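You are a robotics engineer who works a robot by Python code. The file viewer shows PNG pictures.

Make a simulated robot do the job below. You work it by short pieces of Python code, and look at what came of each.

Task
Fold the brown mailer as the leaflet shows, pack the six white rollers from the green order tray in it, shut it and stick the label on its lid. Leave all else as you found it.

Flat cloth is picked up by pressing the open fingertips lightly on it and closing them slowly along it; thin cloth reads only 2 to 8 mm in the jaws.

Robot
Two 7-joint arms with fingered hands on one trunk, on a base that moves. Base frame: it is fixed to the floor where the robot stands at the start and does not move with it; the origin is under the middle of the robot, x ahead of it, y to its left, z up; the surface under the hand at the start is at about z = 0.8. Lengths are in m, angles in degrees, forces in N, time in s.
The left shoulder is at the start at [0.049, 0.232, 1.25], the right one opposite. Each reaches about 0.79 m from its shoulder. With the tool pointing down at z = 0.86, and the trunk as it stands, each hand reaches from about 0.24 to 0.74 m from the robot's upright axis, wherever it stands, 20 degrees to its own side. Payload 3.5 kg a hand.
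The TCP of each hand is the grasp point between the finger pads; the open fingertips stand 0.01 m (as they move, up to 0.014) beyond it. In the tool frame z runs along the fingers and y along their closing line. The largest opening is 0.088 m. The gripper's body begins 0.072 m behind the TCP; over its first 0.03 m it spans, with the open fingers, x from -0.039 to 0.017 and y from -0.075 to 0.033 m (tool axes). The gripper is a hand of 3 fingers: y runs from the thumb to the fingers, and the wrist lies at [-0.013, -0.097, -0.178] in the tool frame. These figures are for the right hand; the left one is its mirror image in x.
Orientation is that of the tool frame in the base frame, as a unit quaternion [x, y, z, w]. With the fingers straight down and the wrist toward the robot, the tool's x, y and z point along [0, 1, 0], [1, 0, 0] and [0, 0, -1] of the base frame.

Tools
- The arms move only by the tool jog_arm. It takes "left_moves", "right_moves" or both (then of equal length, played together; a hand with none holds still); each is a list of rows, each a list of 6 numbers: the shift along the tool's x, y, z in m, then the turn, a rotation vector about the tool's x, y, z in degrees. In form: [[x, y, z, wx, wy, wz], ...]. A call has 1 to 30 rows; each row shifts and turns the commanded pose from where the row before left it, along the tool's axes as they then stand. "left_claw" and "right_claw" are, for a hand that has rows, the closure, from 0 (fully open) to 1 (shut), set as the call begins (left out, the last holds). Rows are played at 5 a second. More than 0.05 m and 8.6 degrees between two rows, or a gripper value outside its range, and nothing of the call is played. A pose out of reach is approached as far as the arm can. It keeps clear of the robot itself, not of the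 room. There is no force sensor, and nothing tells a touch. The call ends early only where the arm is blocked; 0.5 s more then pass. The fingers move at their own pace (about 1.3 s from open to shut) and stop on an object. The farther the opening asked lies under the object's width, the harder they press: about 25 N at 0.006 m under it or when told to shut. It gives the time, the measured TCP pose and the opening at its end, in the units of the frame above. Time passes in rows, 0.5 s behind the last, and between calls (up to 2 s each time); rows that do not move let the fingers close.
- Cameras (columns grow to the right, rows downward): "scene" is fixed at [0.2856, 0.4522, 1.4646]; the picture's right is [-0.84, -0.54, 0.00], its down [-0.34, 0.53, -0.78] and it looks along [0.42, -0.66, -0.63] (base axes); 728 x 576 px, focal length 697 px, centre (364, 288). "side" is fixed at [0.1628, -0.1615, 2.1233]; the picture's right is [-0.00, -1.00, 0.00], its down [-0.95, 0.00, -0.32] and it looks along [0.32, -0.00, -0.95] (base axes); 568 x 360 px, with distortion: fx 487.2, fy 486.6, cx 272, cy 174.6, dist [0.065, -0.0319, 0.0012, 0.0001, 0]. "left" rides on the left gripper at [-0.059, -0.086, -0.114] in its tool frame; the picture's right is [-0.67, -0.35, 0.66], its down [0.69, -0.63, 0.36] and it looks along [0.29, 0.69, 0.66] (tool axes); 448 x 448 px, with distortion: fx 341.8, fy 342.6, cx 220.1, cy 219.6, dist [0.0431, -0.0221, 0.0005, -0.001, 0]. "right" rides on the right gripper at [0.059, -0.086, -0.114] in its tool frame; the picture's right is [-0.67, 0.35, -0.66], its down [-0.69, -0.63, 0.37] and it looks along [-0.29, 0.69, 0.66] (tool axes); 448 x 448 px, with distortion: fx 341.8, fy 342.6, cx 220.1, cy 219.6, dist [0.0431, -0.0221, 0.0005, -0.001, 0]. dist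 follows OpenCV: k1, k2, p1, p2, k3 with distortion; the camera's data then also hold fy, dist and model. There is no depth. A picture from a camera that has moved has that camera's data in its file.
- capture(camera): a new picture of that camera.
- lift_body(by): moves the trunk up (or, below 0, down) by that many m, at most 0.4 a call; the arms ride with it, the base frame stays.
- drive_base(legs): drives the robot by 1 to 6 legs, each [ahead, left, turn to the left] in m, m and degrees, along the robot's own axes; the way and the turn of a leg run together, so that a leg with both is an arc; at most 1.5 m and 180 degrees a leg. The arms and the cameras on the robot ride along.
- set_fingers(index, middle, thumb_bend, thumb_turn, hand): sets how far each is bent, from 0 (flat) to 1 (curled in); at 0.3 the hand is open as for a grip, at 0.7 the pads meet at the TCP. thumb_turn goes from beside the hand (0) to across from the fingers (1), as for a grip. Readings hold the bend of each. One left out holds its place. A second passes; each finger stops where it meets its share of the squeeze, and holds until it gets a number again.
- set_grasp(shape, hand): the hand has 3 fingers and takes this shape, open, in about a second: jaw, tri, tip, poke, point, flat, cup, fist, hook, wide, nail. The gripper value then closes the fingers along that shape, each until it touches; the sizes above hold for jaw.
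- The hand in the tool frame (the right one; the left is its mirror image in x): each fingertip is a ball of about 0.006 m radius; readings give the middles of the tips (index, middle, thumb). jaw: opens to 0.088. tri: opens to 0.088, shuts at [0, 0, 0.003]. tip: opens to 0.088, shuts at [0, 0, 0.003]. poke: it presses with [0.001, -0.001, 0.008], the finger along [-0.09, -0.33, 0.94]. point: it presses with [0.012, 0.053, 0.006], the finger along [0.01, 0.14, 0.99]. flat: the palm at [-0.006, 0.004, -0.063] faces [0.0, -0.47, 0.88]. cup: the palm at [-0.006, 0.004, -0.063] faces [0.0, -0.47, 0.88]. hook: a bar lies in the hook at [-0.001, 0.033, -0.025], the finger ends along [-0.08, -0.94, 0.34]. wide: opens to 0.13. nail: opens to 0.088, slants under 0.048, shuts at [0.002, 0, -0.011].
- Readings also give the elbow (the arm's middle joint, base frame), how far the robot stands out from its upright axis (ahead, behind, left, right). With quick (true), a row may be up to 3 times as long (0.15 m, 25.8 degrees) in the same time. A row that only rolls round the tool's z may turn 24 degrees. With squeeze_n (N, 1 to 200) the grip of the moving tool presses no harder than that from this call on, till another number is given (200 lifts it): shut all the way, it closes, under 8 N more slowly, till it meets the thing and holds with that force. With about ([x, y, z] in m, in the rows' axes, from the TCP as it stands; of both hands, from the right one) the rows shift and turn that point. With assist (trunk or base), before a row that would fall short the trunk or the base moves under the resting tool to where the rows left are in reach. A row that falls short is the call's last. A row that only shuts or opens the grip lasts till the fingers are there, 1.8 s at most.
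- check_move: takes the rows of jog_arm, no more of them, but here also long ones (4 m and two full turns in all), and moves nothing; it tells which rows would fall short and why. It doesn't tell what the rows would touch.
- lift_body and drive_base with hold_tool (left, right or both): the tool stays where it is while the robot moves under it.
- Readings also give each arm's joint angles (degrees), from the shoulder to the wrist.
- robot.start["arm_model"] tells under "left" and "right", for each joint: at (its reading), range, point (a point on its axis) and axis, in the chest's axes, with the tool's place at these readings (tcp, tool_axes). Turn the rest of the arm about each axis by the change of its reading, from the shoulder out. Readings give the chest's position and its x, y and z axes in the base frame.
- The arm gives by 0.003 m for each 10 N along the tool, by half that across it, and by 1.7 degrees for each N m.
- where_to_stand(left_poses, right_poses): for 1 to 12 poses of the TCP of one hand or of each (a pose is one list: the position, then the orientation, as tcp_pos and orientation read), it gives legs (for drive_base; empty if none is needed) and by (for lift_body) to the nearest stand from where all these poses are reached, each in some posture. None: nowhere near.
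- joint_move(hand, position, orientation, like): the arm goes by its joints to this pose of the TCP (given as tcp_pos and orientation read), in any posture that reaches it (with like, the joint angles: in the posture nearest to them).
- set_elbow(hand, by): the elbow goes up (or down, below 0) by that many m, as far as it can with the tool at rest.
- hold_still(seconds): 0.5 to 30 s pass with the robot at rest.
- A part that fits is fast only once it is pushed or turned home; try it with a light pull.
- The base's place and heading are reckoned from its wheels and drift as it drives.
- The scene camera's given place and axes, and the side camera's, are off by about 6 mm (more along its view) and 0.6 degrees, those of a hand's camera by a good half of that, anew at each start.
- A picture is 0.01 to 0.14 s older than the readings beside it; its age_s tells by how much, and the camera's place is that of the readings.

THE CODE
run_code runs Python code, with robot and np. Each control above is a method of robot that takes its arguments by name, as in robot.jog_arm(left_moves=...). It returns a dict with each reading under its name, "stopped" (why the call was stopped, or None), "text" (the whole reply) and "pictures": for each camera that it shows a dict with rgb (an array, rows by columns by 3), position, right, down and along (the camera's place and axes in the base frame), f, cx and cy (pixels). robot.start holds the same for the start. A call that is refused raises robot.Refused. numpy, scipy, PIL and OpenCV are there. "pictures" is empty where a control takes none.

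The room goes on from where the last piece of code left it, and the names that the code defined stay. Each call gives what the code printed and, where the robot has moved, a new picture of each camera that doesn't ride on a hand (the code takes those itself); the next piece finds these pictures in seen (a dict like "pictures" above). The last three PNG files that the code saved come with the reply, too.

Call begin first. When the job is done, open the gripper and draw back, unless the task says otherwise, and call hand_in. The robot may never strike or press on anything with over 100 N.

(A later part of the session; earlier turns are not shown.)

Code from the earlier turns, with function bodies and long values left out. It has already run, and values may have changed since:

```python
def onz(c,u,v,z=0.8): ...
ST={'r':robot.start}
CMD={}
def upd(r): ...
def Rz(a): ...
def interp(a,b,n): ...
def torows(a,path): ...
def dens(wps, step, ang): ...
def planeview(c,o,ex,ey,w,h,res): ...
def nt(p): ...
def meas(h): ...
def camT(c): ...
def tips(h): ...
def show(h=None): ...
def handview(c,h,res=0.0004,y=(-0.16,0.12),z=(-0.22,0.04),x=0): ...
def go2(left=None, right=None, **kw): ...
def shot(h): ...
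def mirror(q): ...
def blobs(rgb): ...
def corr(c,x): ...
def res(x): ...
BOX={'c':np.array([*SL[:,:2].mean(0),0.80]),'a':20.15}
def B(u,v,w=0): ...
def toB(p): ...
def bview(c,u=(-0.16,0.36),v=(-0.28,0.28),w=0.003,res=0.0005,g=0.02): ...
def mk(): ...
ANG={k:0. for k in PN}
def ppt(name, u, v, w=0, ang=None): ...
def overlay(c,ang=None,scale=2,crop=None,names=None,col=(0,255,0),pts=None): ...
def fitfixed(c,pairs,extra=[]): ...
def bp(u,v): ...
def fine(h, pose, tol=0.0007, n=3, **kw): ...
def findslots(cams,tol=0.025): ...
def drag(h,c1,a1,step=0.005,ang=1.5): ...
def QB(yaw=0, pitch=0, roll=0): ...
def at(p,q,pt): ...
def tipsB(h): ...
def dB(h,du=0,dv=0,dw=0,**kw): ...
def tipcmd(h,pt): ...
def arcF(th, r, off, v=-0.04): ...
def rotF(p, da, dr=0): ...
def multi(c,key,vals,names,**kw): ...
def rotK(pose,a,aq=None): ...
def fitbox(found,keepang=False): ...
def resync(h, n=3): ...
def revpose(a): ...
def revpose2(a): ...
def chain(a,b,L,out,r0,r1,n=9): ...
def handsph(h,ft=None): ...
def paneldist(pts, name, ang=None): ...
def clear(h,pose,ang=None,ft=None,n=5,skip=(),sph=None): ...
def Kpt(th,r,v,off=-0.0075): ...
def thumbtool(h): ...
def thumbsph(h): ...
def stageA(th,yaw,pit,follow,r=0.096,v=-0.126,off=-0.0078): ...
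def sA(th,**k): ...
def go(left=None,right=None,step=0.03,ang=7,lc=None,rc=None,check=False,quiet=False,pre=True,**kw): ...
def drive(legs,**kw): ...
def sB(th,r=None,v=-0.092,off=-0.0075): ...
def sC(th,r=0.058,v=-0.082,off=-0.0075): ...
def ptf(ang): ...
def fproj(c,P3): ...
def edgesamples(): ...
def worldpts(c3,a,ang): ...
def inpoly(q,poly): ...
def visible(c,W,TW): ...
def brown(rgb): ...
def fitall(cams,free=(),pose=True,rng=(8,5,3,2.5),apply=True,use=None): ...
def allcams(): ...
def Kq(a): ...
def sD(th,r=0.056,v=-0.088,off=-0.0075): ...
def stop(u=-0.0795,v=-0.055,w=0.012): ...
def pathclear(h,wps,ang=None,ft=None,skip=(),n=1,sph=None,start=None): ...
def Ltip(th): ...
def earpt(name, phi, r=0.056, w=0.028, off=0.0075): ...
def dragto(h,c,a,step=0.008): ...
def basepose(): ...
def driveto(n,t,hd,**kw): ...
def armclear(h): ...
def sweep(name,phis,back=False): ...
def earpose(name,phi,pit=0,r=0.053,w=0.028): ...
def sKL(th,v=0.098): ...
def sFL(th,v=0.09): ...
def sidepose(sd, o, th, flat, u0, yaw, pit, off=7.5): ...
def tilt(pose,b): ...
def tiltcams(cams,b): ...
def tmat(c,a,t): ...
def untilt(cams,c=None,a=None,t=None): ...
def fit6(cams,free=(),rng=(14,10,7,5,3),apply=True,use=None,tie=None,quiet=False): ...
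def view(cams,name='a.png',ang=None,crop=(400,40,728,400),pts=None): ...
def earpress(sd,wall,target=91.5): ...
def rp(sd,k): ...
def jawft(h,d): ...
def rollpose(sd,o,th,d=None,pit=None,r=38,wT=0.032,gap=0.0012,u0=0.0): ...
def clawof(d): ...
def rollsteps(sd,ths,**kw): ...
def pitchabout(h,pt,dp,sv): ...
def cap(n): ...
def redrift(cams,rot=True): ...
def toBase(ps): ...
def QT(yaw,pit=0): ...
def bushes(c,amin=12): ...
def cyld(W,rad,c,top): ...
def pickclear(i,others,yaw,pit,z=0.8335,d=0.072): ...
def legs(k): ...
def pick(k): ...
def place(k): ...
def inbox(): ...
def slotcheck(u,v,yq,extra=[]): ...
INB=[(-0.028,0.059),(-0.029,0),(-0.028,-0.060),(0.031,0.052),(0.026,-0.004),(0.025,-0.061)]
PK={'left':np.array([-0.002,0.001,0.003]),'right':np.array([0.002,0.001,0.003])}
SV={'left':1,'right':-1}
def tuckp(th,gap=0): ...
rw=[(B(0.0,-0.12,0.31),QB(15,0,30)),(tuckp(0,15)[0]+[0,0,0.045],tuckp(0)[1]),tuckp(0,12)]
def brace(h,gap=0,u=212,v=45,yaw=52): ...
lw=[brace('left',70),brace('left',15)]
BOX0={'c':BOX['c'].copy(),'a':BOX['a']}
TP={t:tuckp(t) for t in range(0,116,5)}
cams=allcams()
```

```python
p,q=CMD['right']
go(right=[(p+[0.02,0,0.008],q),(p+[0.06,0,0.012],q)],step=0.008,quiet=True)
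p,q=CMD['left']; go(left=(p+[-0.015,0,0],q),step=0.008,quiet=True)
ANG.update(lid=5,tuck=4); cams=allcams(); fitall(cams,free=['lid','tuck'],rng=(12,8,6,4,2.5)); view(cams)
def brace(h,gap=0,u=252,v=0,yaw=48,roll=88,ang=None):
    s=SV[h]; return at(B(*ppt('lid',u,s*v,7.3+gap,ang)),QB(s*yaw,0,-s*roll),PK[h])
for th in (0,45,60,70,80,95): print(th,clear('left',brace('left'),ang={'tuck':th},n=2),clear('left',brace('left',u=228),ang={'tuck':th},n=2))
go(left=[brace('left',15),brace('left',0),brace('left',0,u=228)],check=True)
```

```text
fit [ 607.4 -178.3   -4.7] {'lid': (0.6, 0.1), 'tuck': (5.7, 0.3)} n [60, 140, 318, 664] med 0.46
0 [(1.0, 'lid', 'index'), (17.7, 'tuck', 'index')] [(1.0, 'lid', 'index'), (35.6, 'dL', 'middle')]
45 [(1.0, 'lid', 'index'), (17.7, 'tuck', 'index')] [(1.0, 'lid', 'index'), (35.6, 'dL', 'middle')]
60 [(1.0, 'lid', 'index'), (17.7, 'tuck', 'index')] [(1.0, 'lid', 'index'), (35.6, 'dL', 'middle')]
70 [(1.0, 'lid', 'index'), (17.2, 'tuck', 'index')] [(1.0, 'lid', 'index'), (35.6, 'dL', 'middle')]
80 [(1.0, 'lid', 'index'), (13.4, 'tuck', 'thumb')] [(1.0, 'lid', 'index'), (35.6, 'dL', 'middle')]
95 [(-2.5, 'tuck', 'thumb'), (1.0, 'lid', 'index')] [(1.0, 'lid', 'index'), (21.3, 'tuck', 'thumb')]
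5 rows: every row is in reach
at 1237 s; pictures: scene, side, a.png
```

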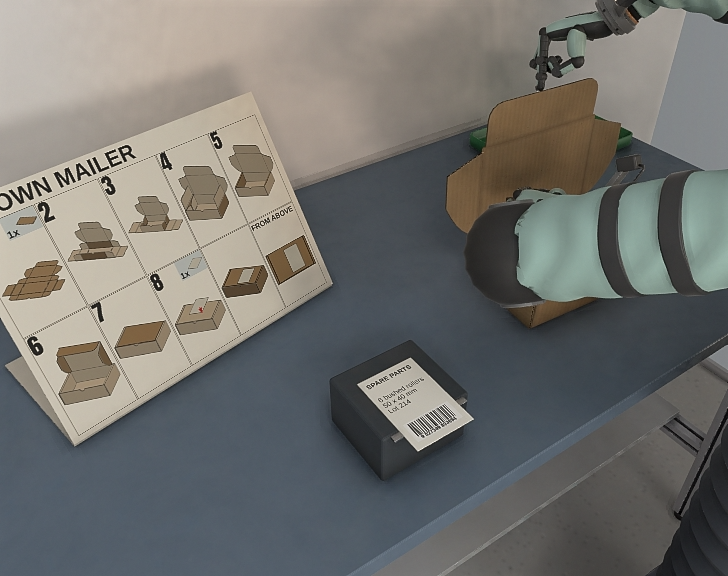

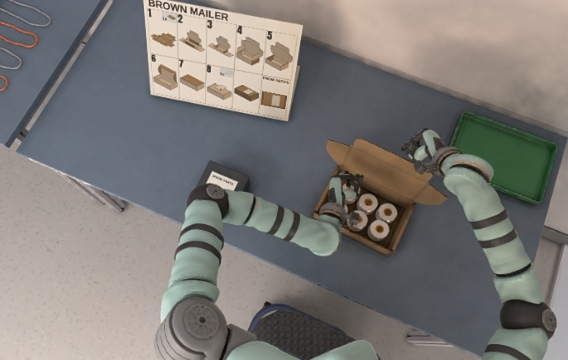

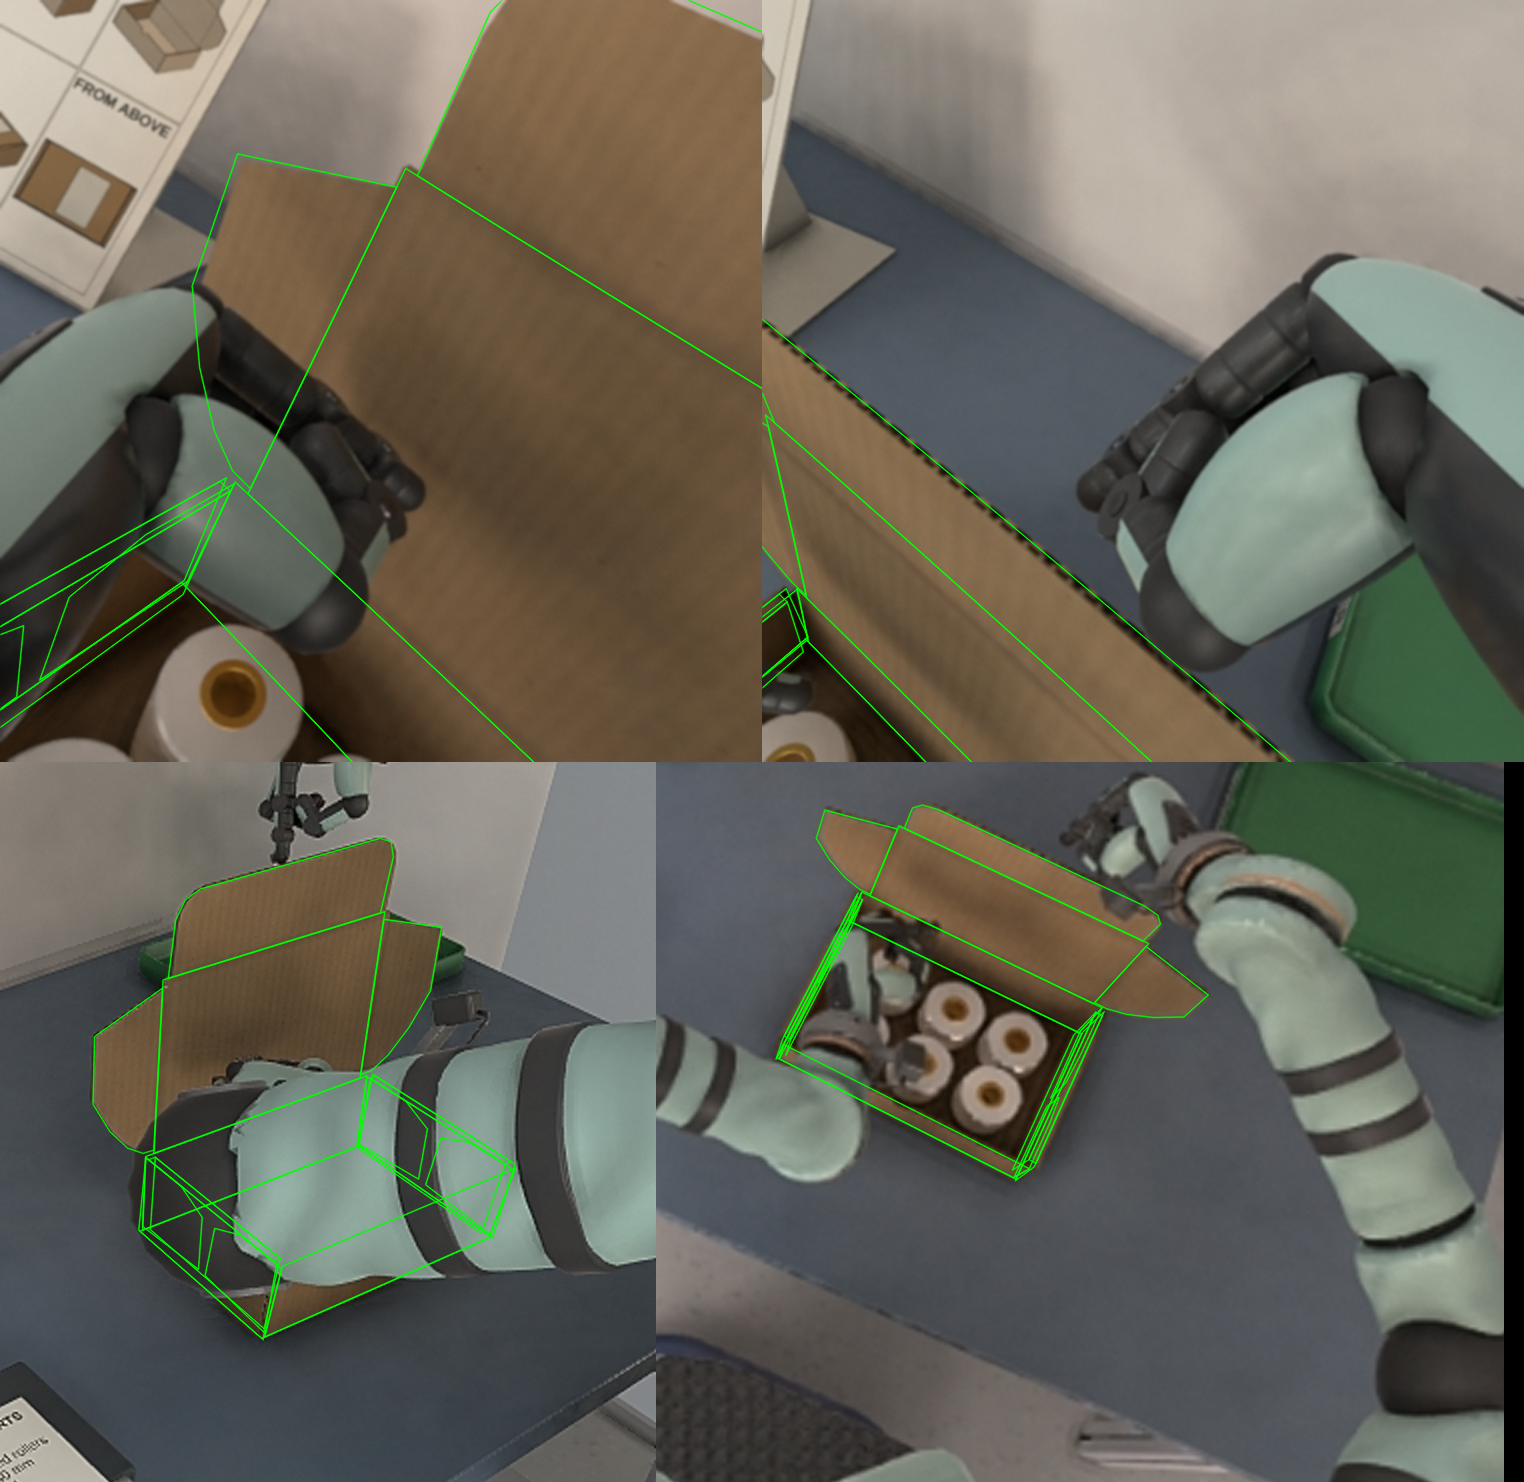

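```python
LA={'lid':6.0}
def tuckp(th,gap=0,lid=6.0,v=2):
    r=53-5.0*np.radians(max(th,0))
    return at(B(*ppt('tuck',278+r,v,-7.5-gap,{'tuck':th,'lid':lid})),QB(12,0,30),PK['right'])
BR=brace('left',0,ang=LA); BR2=brace('left',0,u=232,ang=LA)
go(left=BR,right=tuckp(5,10,0.6),step=0.015); resync('left'); go(left=BR,quiet=True)
TP={t:tuckp(t) for t in range(0,116,5)}
go(right=[tuckp(5,0,0.6),tuckp(5,0,3)]+[TP[t] for t in range(10,41,5)],step=0.004)
print(ST['r']['left_fingertips'][0],ST['r']['right_fingertips'][0])
ANG.update(tuck=33,lid=8); cams=allcams(); fitall(cams,free=['lid','tuck'],rng=(10,6,4,2.5)); view(cams)
```

```text
left p [ 0.6704 -0.1814  0.9794] err [ 0.4  0.7 -0.2] rerr [0.4 0.2 0.2] w 0.0002 b [0.71, 0.93, 1.0, 1.0] J [ 57  31 -88  92 118  84  -4] elb [0.4  0.13 1.1 ]
right p [ 0.7077 -0.1841  1.0651] err [-0.4  3.8  3. ] rerr [ 0.2  0.2 -0.1] w 0.0001 b [0.71, 0.93, 1.0, 1.0] J [ 66  30 -45  81  74 -71  77] elb [ 0.43 -0.51  1.15]
right p [ 0.6505 -0.1818  1.0549] err [-1.   1.5  3.6] rerr [ 0.3 -0.  -0.2] w 0.0001 b [0.7, 0.93, 1.0, 1.0] J [ 60  33 -47  97  69 -75  89] elb [ 0.42 -0.53  1.13]
[-0.0019, -0.0007, 0.0018] [0.002, 0.0017, 0.0034]
fit [ 609.9 -177.7   -5. ] {'lid': (9.5, 0.1), 'tuck': (27.5, 0.2)} n [128, 228, 449, 621] med 0.53
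at 1244 s; pictures: scene, side, a.png
```

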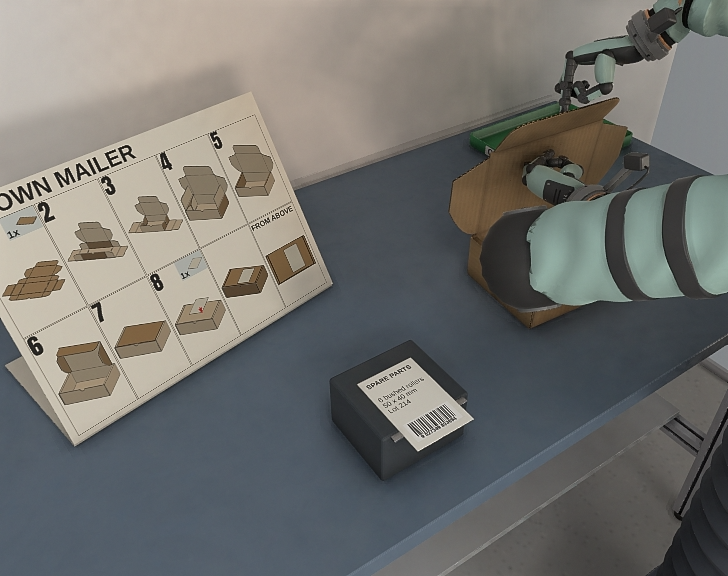

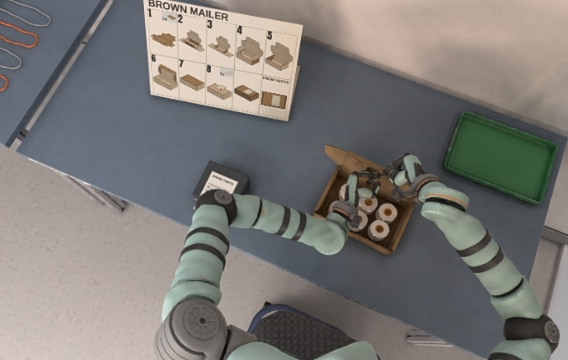

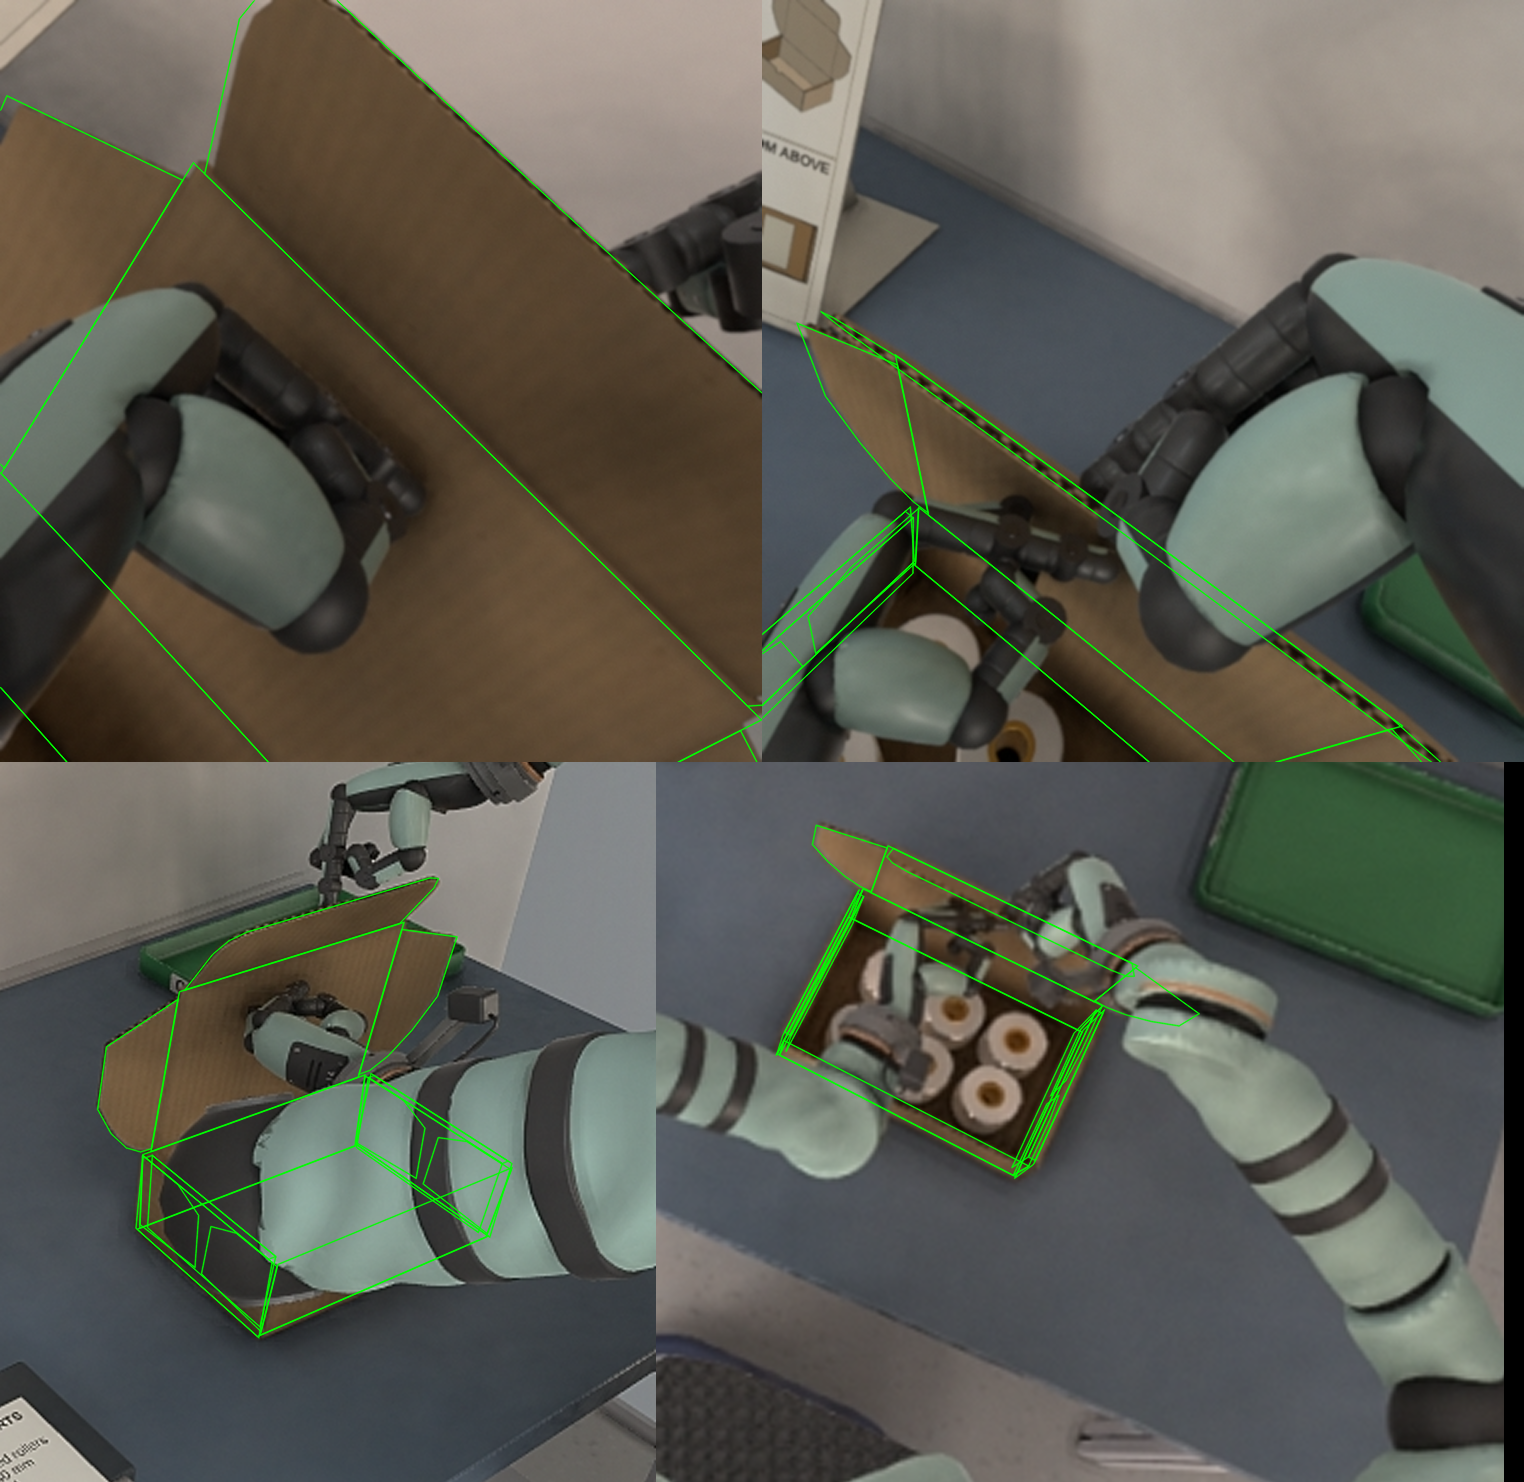

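```python
def flatc(name,P,ang=None):
    o=ppt(name,0,0,0,ang);eu=(ppt(name,1000,0,0,ang)-o);ev=(ppt(name,0,1000,0,ang)-o);ew=np.cross(eu,ev); d=toB(P)-o
    return np.round(np.array([d@eu,d@ev,d@ew])*1000,1)
def cmdtip(h): return CMD[h][0]+CMD[h][1].apply(PK[h])
print(flatc('tuck',tips('right')[0]),flatc('tuck',cmdtip('right')),flatc('lid',tips('left')[0]))
def tuckp(th,gap=0,lid=9.5,v=0,r=None):
    r=r or 54-5.0*np.radians(max(th,0))
    return at(B(*ppt('tuck',278+r,v,-7.5-gap,{'tuck':th,'lid':lid})),CMD['right'][1],PK['right'])
go(right=[tuckp(t) for t in range(35,76,5)],step=0.004)
ANG.update(tuck=70); cams=allcams(); fitall(cams,free=['lid','tuck'],rng=(10,6,4,2.5)); view(cams)
print(flatc('tuck',tips('right')[0]),flatc('tuck',cmdtip('right')),flatc('lid',tips('left')[0]),clear('left',CMD['left'],n=3))
```

```text
[328.2   3.2  -6.6] [325.2   1.4  -5.2] [254.5  -2.4   7.4]
right p [ 0.6276 -0.181   1.0266] err [0.3 1.7 2.4] rerr [ 0.2  0.  -0.2] w 0.0001 b [0.71, 0.93, 1.0, 1.0] J [ 56  34 -48 102  65 -75  92] elb [ 0.4  -0.54  1.11]
fit [ 609.6 -177.9   -5. ] {'lid': (5.8, 0.1), 'tuck': (78.0, 0.2)} n [130, 229, 414, 540] med 0.48
[337.7   0.6  -8. ] [333.9   0.2  -4.9] [252.2  -0.3   8.5] [(0.0, 'lid', 'index'), (10.4, 'tuck', 'thumb'), (37.8, 'dL', 'middle')]
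at 1248 s; pictures: scene, side, a.png
```

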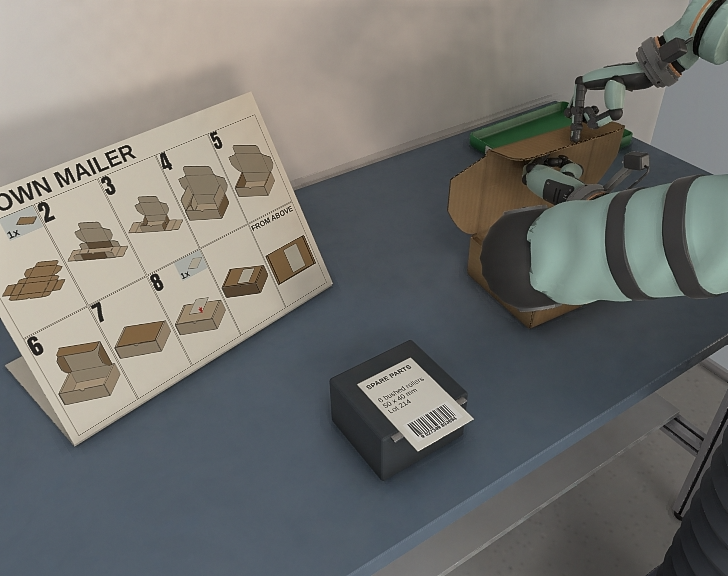

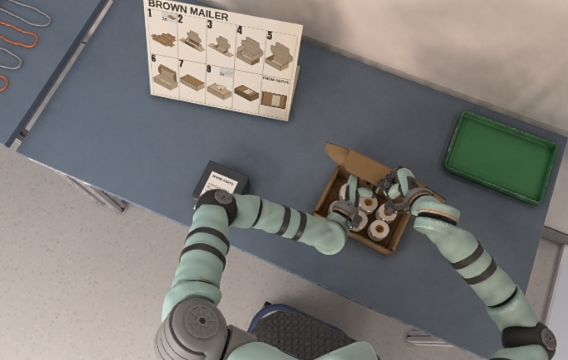

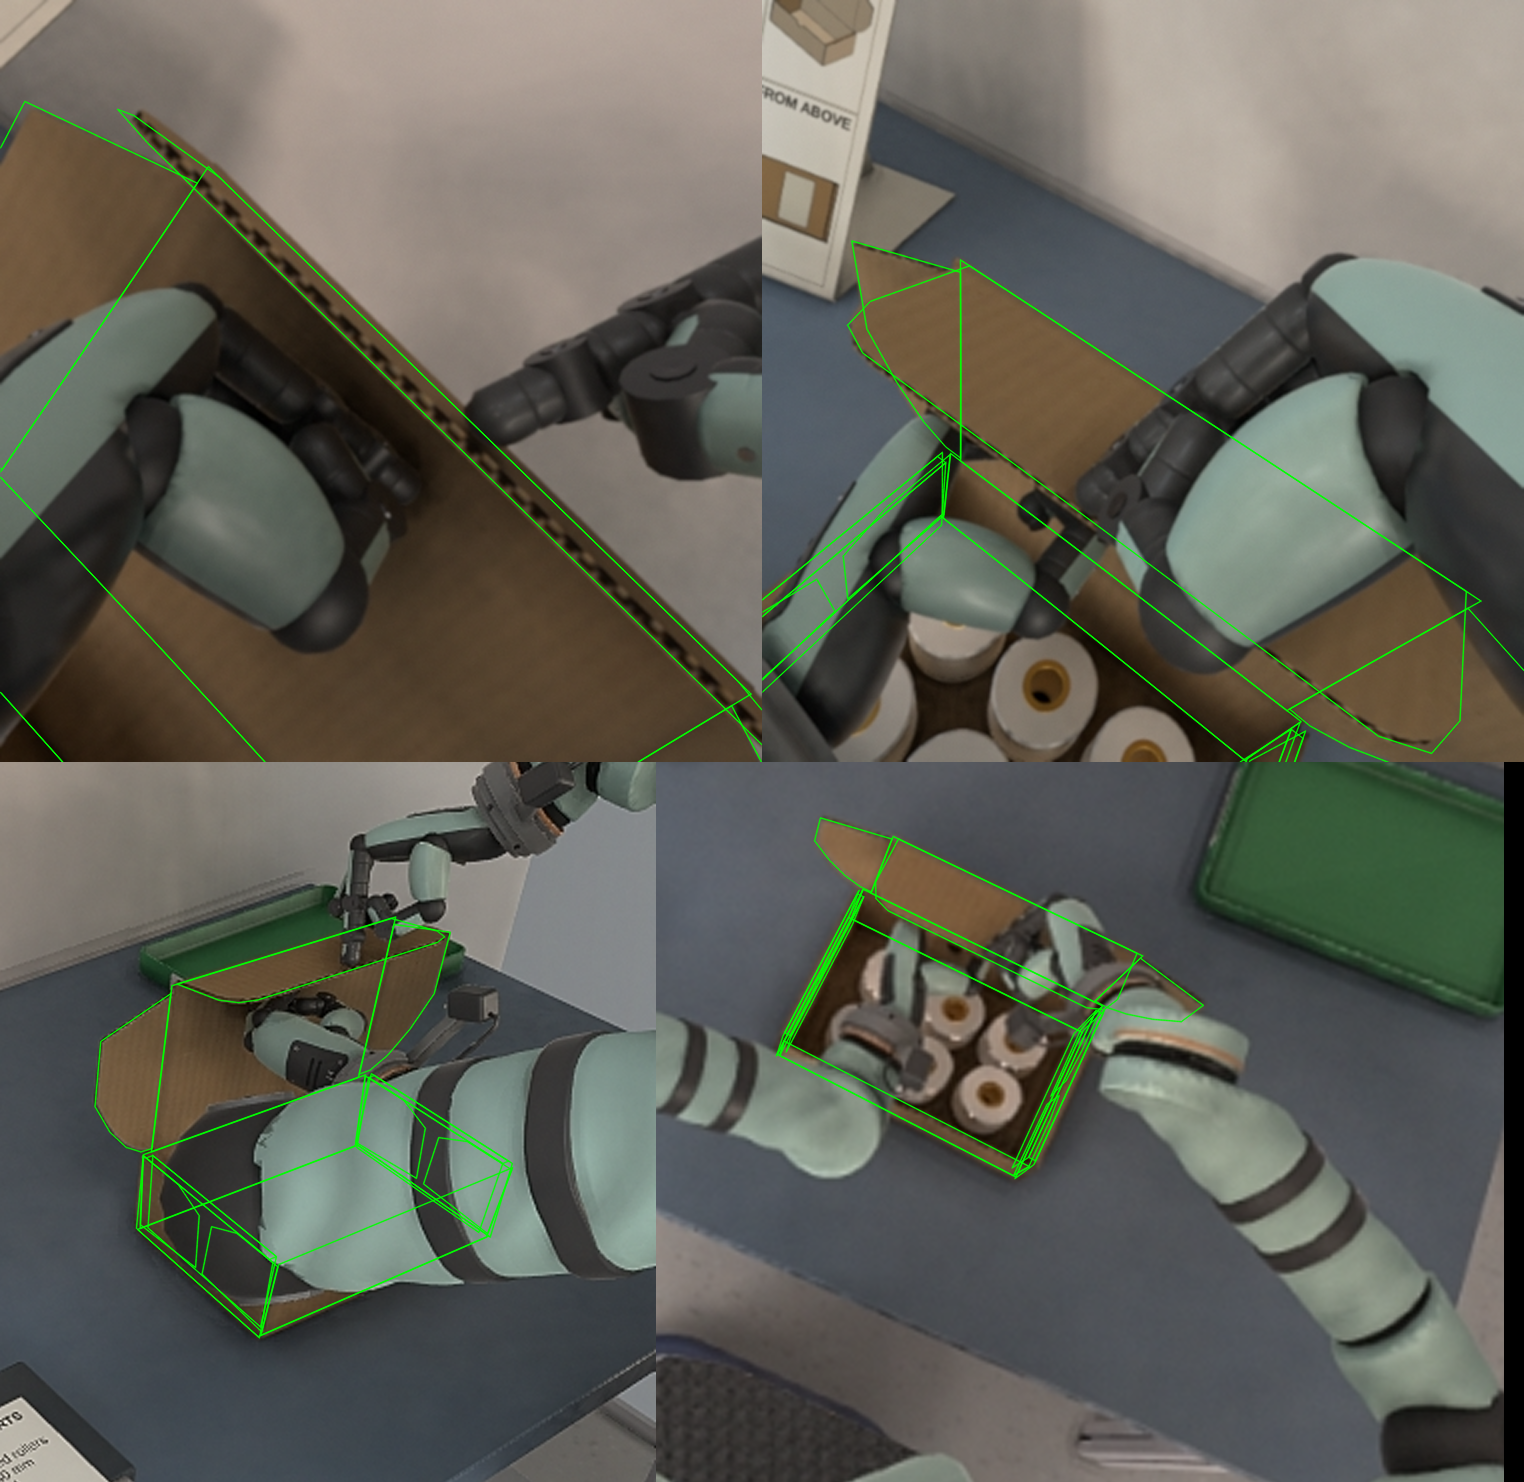

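```python
p,q=CMD['left']
go(left=[(p+[-0.006,0,-0.022],q),(p+[-0.07,0.03,-0.025],q),(B(-0.06,0.15,0.18),QB(-10,5,-45))],step=0.012,quiet=True)
go(right=[tuckp(82,lid=5.5,r=54),tuckp(88,lid=5.0,r=53),tuckp(96,lid=4.5,r=52)],step=0.003)
ANG.update(tuck=93,lid=4.5); cams=allcams(); fitall(cams,free=['lid','tuck'],rng=(8,6,4,2.5)); view(cams,'b.png')
go(right=[tuckp(t,lid=4,r=50) for t in (85,75,65,55,45)]+[tuckp(45,25,lid=4,r=50)],step=0.006)
ANG.update(tuck=65,lid=2); cams=allcams(); fitall(cams,free=['lid','tuck'],rng=(12,8,6,4,2.5)); view(cams)
```

```text
right p [ 0.6303 -0.1788  1.0146] err [-1.9  4.4  3.4] rerr [ 0.2  0.  -0.2] w 0.0001 b [0.69, 0.93, 1.0, 1.0] J [ 54  33 -49 100  63 -72  90] elb [ 0.4  -0.54  1.11]
fit [ 608.7 -179.1   -4.6] {'lid': (5.4, 0.1), 'tuck': (93.8, 0.3)} n [477, 320, 368, 598] med 0.47
right p [ 0.6729 -0.1855  1.0686] err [0.2 2.1 0.8] rerr [ 0.   0.1 -0.2] w 0.0001 b [0.71, 0.93, 1.0, 1.0] J [ 63  33 -46  92  73 -74  85] elb [ 0.42 -0.53  1.15]
fit [ 609.3 -178.8   -4.6] {'lid': (1.6, 0.1), 'tuck': (62.5, 0.2)} n [459, 288, 362, 646] med 0.48
at 1258 s; pictures: scene, side, b.png, a.png
```

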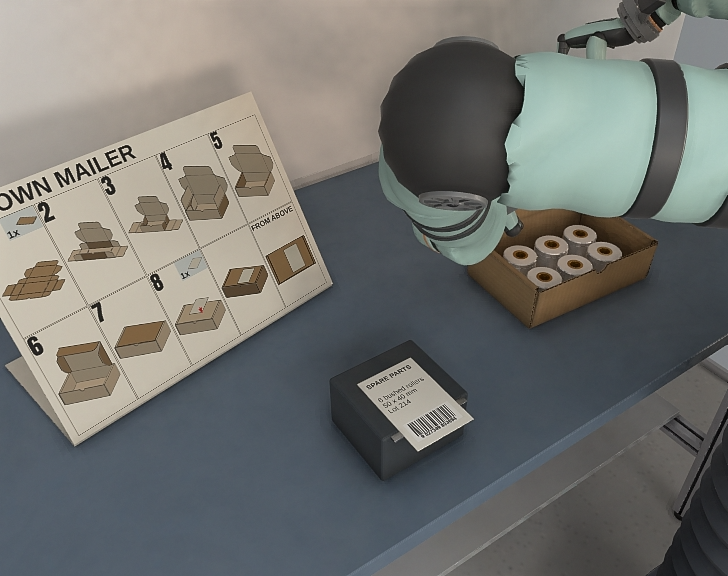

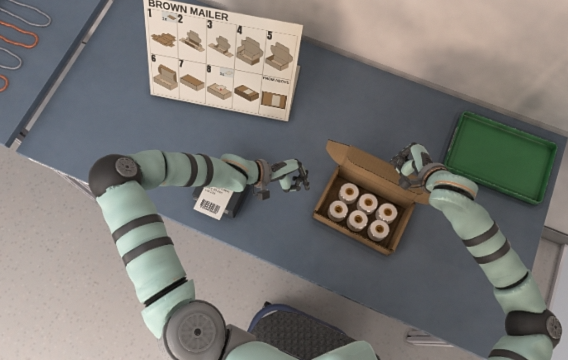

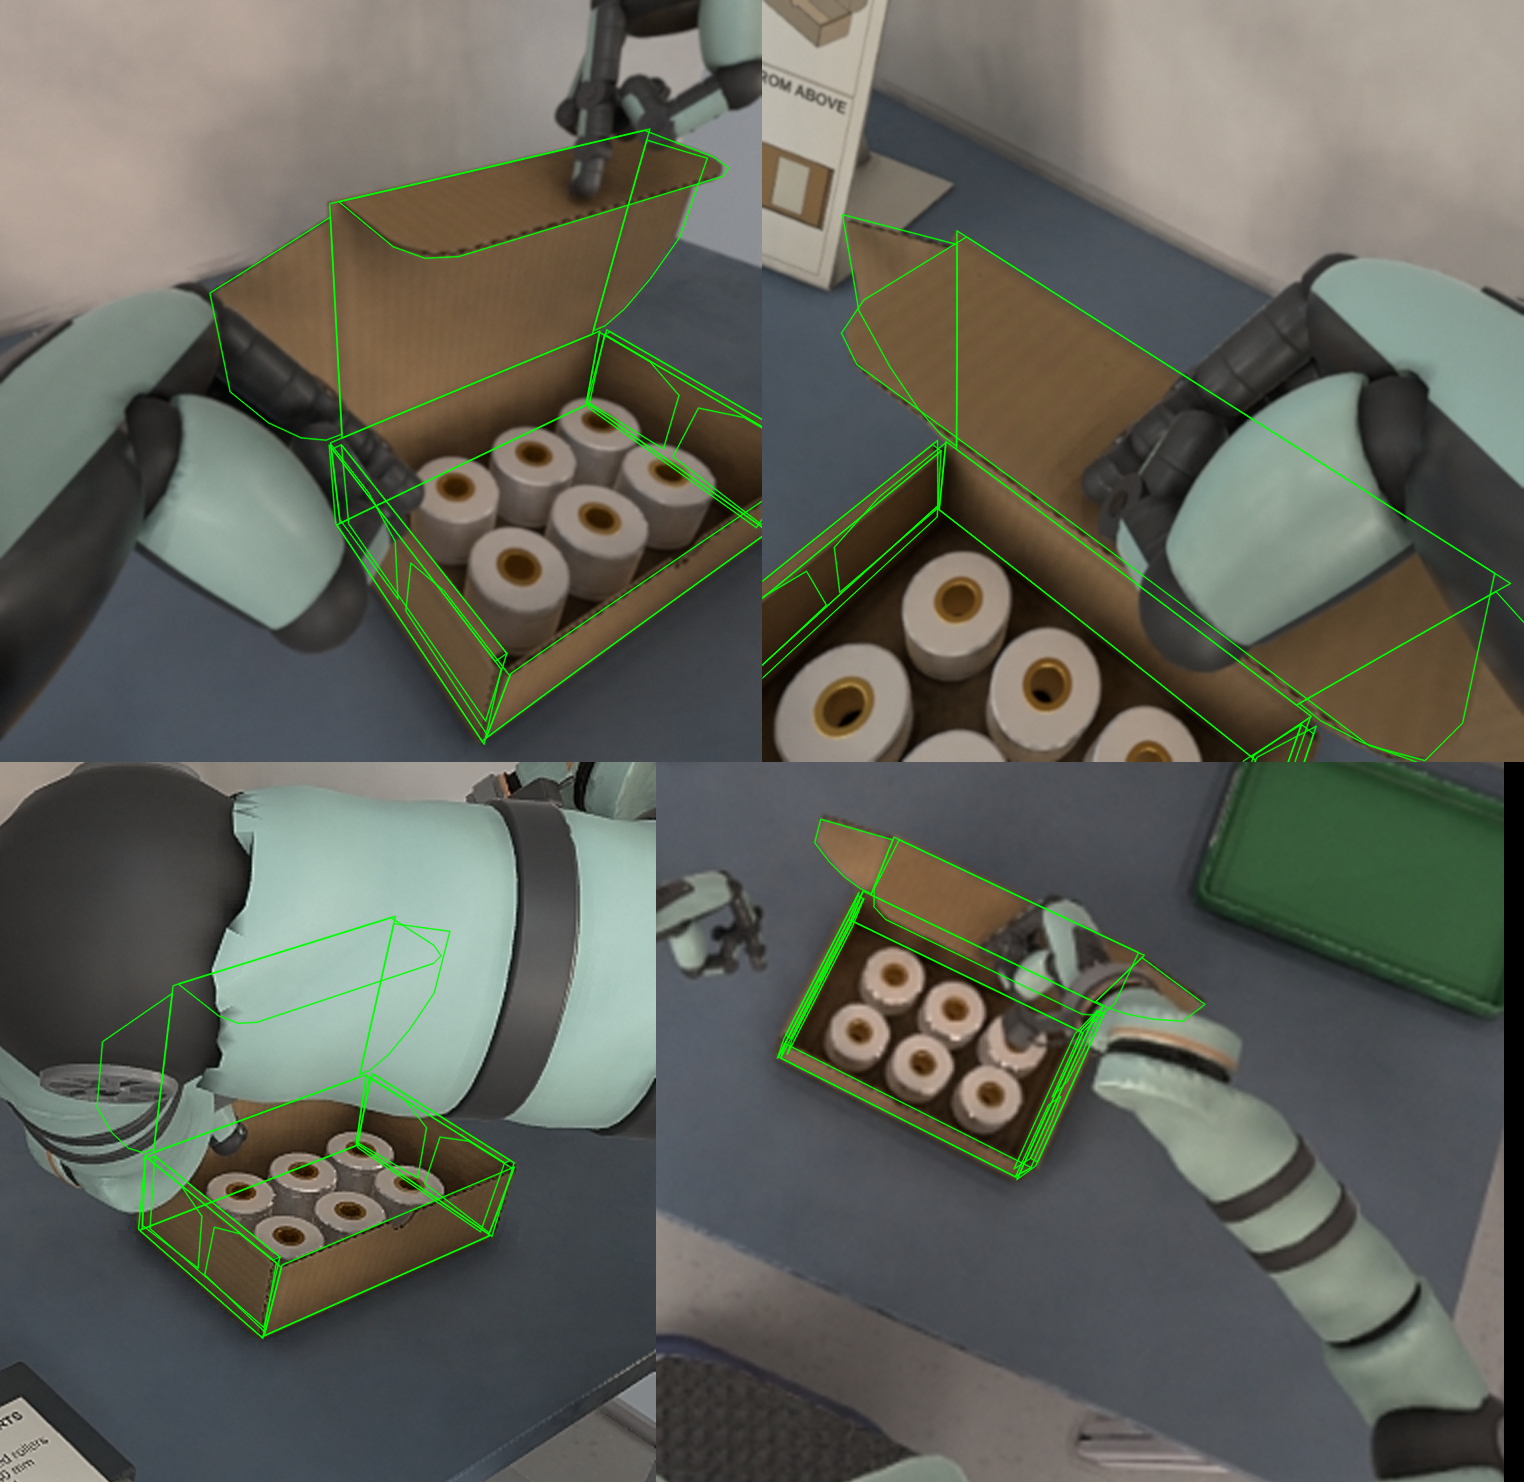

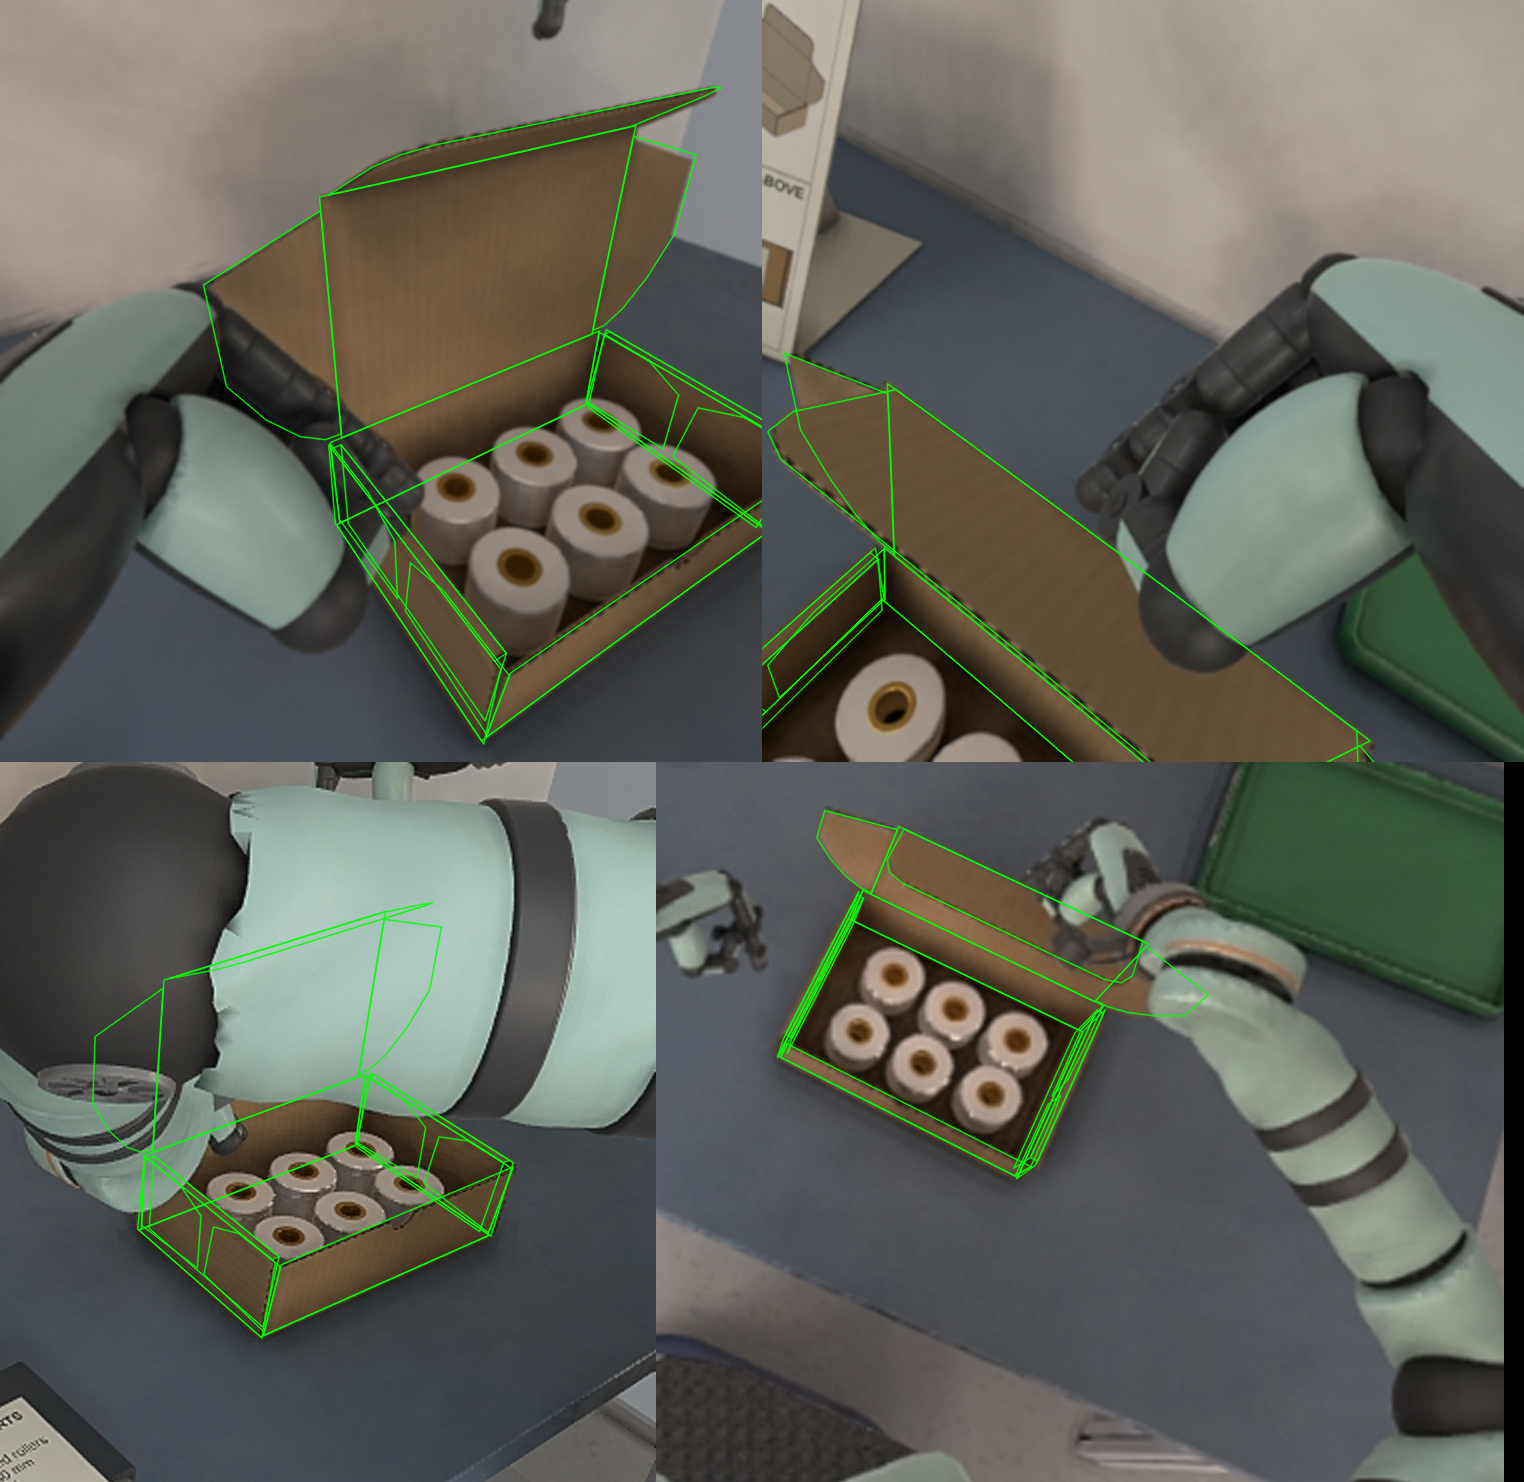

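```python
def holdpose(h,w):
    s=SV[h]; a=np.array(INB[5] if h=='left' else INB[3]); b=np.array(INB[1]); m=(a+b)/2; d=a-b
    return at(B(m[0],m[1],w),QB(np.degrees(np.arctan2(d[1],d[0])),0),[0.001*s,0,0]), np.linalg.norm(d)
def flapp(h,th,gap=0,lid=None,u=188,r=None,q=None):
    s=SV[h]; nm='dL' if h=='left' else 'dR'
    r=r or 45-4.5*np.radians(max(th,0))
    if lid is None: lid=np.interp(th,[0,15,40,65,95],[1.6,7,6,2,1.0])
    return at(B(*ppt(nm,u,s*(102.5+r),-7.5-gap,{nm:th,'lid':lid})),q or QB(-s*5,0,-s*62),PK[h])
hp,dd=holdpose('left',0.0445); print(dd)
JF=jawft('left',0.096)
for w in (0.12,0.08,0.052): print(w,clear('left',holdpose('left',w)[0],ft=JF,n=3,ang={'dR':95}))
for th in (0,15,30,60,94): print(th,clear('right',flapp('right',th),ang={'dR':th,'lid':np.interp(th,[0,15,40,65,95],[1.6,7,6,2,1.0])},n=3))
rw=[(B(0.10,-0.21,0.27),QB(10,0,45)),(flapp('right',0,20)[0]+[0,-0.04,0.03],flapp('right',0)[1]),flapp('right',4,12,lid=1.6)]
print(pathclear('right',rw,n=2))
lw=[(B(-0.05,0.05,0.15),QB(-40,0,-10)),holdpose('left',0.11)[0],holdpose('left',0.065)[0]]
print(pathclear('left',lw,ft=JF,n=2))
go(left=lw+[hp]*3,right=rw+[flapp('right',t) for t in (30,60,94)],check=True)
```

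```text
0.08146778504415104
0.12 [(17.3, 'dR', 'index'), (22.8, 'tuck', 'flange'), (31.0, 'lid', 'middle')]
0.08 [(20.9, 'dR', 'index'), (28.4, 'tuck', 'flange'), (29.1, 'lid', 'middle')]
0.052 [(26.2, 'dR', 'middle'), (26.3, 'iR', 'index'), (26.3, 'sR', 'index')]
0 [(-2.0, 'dR', 'index'), (38.9, 'lid', 'index'), (53.7, 'oR', 'index')]
15 [(-1.6, 'dR', 'index'), (38.2, 'lid', 'index'), (52.3, 'oR', 'index')]
30 [(-1.2, 'dR', 'index'), (37.5, 'lid', 'index'), (50.0, 'oR', 'index')]
60 [(-0.1, 'dR', 'index'), (33.4, 'lid', 'index'), (44.9, 'oR', 'index')]
94 [(1.2, 'dR', 'index'), (22.2, 'lid', 'index'), (43.1, 'iR', 'index')]
[[(37.8, 'tuck', 'index'), (54.1, 'lid', 'index')], [(34.9, 'dR', 'index'), (82.6, 'lid', 'index')], [(5.7, 'dR', 'thumb'), (41.6, 'lid', 'index')]]
[[(36.3, 'tuck', 'middle'), (70.7, 'lid', 'middle')], [(21.4, 'tuck', 'flange'), (30.5, 'lid', 'middle')], [(22.4, 'tuck', 'flange'), (30.1, 'lid', 'middle')]]
18 rows: every row is in reach
at 1258 s; pictures: scene, side
```

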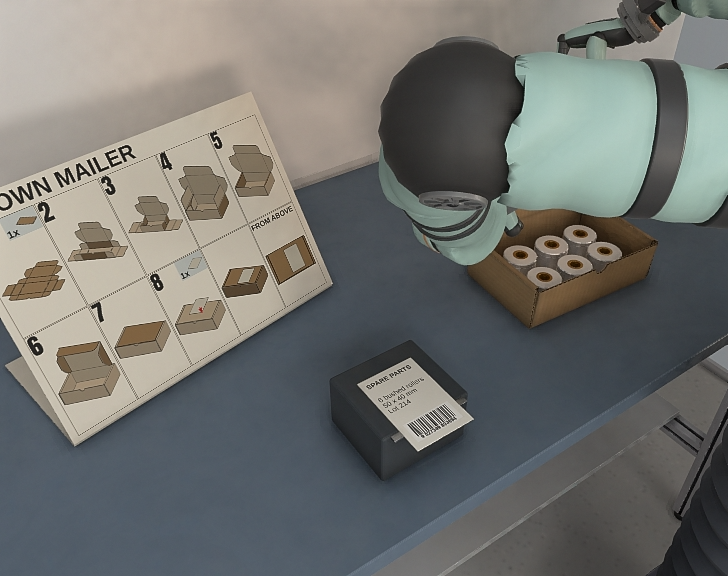

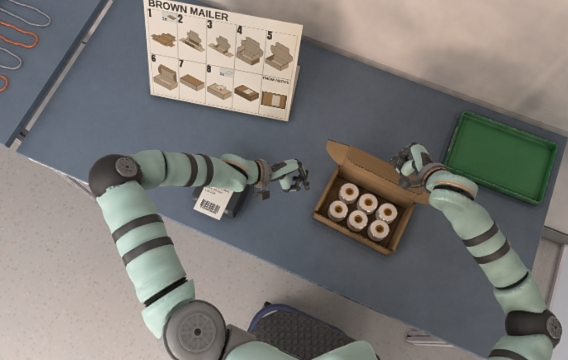

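```python
def flapp(h,th,gap=0,lid=None,u=188,r=None,q=None):
    s=SV[h]; nm='dL' if h=='left' else 'dR'
    r=r or 45-4.0*np.radians(max(th,0))
    if lid is None: lid=np.interp(th,[0,15,40,65,95],[1.6,7,6,2,1.0])
    return at(B(*ppt(nm,u,s*(102.5+r),-7.5-gap,{nm:th,'lid':lid})),q or QB(-s*np.interp(th,[0,90],[16,0]),0,-s*68),PK[h])
f0=flapp('right',4,12,lid=1.6)
rw=[(B(0.11,-0.22,0.27),QB(10,0,45)),(f0[0]+[0.012,-0.05,0.02],f0[1]),f0]
print(pathclear('right',rw,n=2))
upd(robot.set_grasp(shape='jaw',hand='left'))
go(left=lw,right=rw,step=0.02,lc=0); resync('left'); resync('right')
go(left=holdpose('left',0.0445)[0],step=0.004); print(tipsB('left'))
cams=allcams(); fitall(cams,free=['lid','tuck','dR','dL']); view(cams)
```

```text
[[(38.8, 'tuck', 'index'), (53.7, 'lid', 'index')], [(43.8, 'dR', 'index'), (93.2, 'lid', 'index')], [(10.9, 'dR', 'index'), (42.1, 'lid', 'index')]]
left p [ 0.6027 -0.2099  0.8665] err [-1.3 -0.3  1.5] rerr [-0.2  0.1 -0.3] w 0.0807 b [0.3, 0.3, 0.35, 0.97] J [  87   29 -111   84   60  -22   57] elb [0.46 0.08 1.22]
right p [ 0.6917 -0.3352  0.9178] err [-0.1  2.8  1.5] rerr [ 0.2  0.  -0.5] w 0.0001 b [0.71, 0.93, 1.0, 1.0] J [ 37  26 -16  53 124 -64   8] elb [ 0.34 -0.53  1.03]
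left p [ 0.605  -0.21    0.8505] err [ 1.  -0.4  6. ] rerr [-0.9 -1.  -0.1] w 0.08 b [0.3, 0.3, 0.35, 0.97] J [  83   28 -109   81   56  -22   57] elb [0.46 0.08 1.21]
[[ 27.  -71.2  49.6]
 [ 37.9 -63.8  49.5]
 [-34.9   5.2  48.8]]
fit [ 608.6 -178.5   -4.6] {'lid': (1.5, 0.1), 'tuck': (62.4, 0.5), 'dR': (5.7, 0.3), 'dL': (2.6, 0.5)} n [204, 233, 493, 663] med 0.39
at 1269 s; pictures: scene, side, a.png
```

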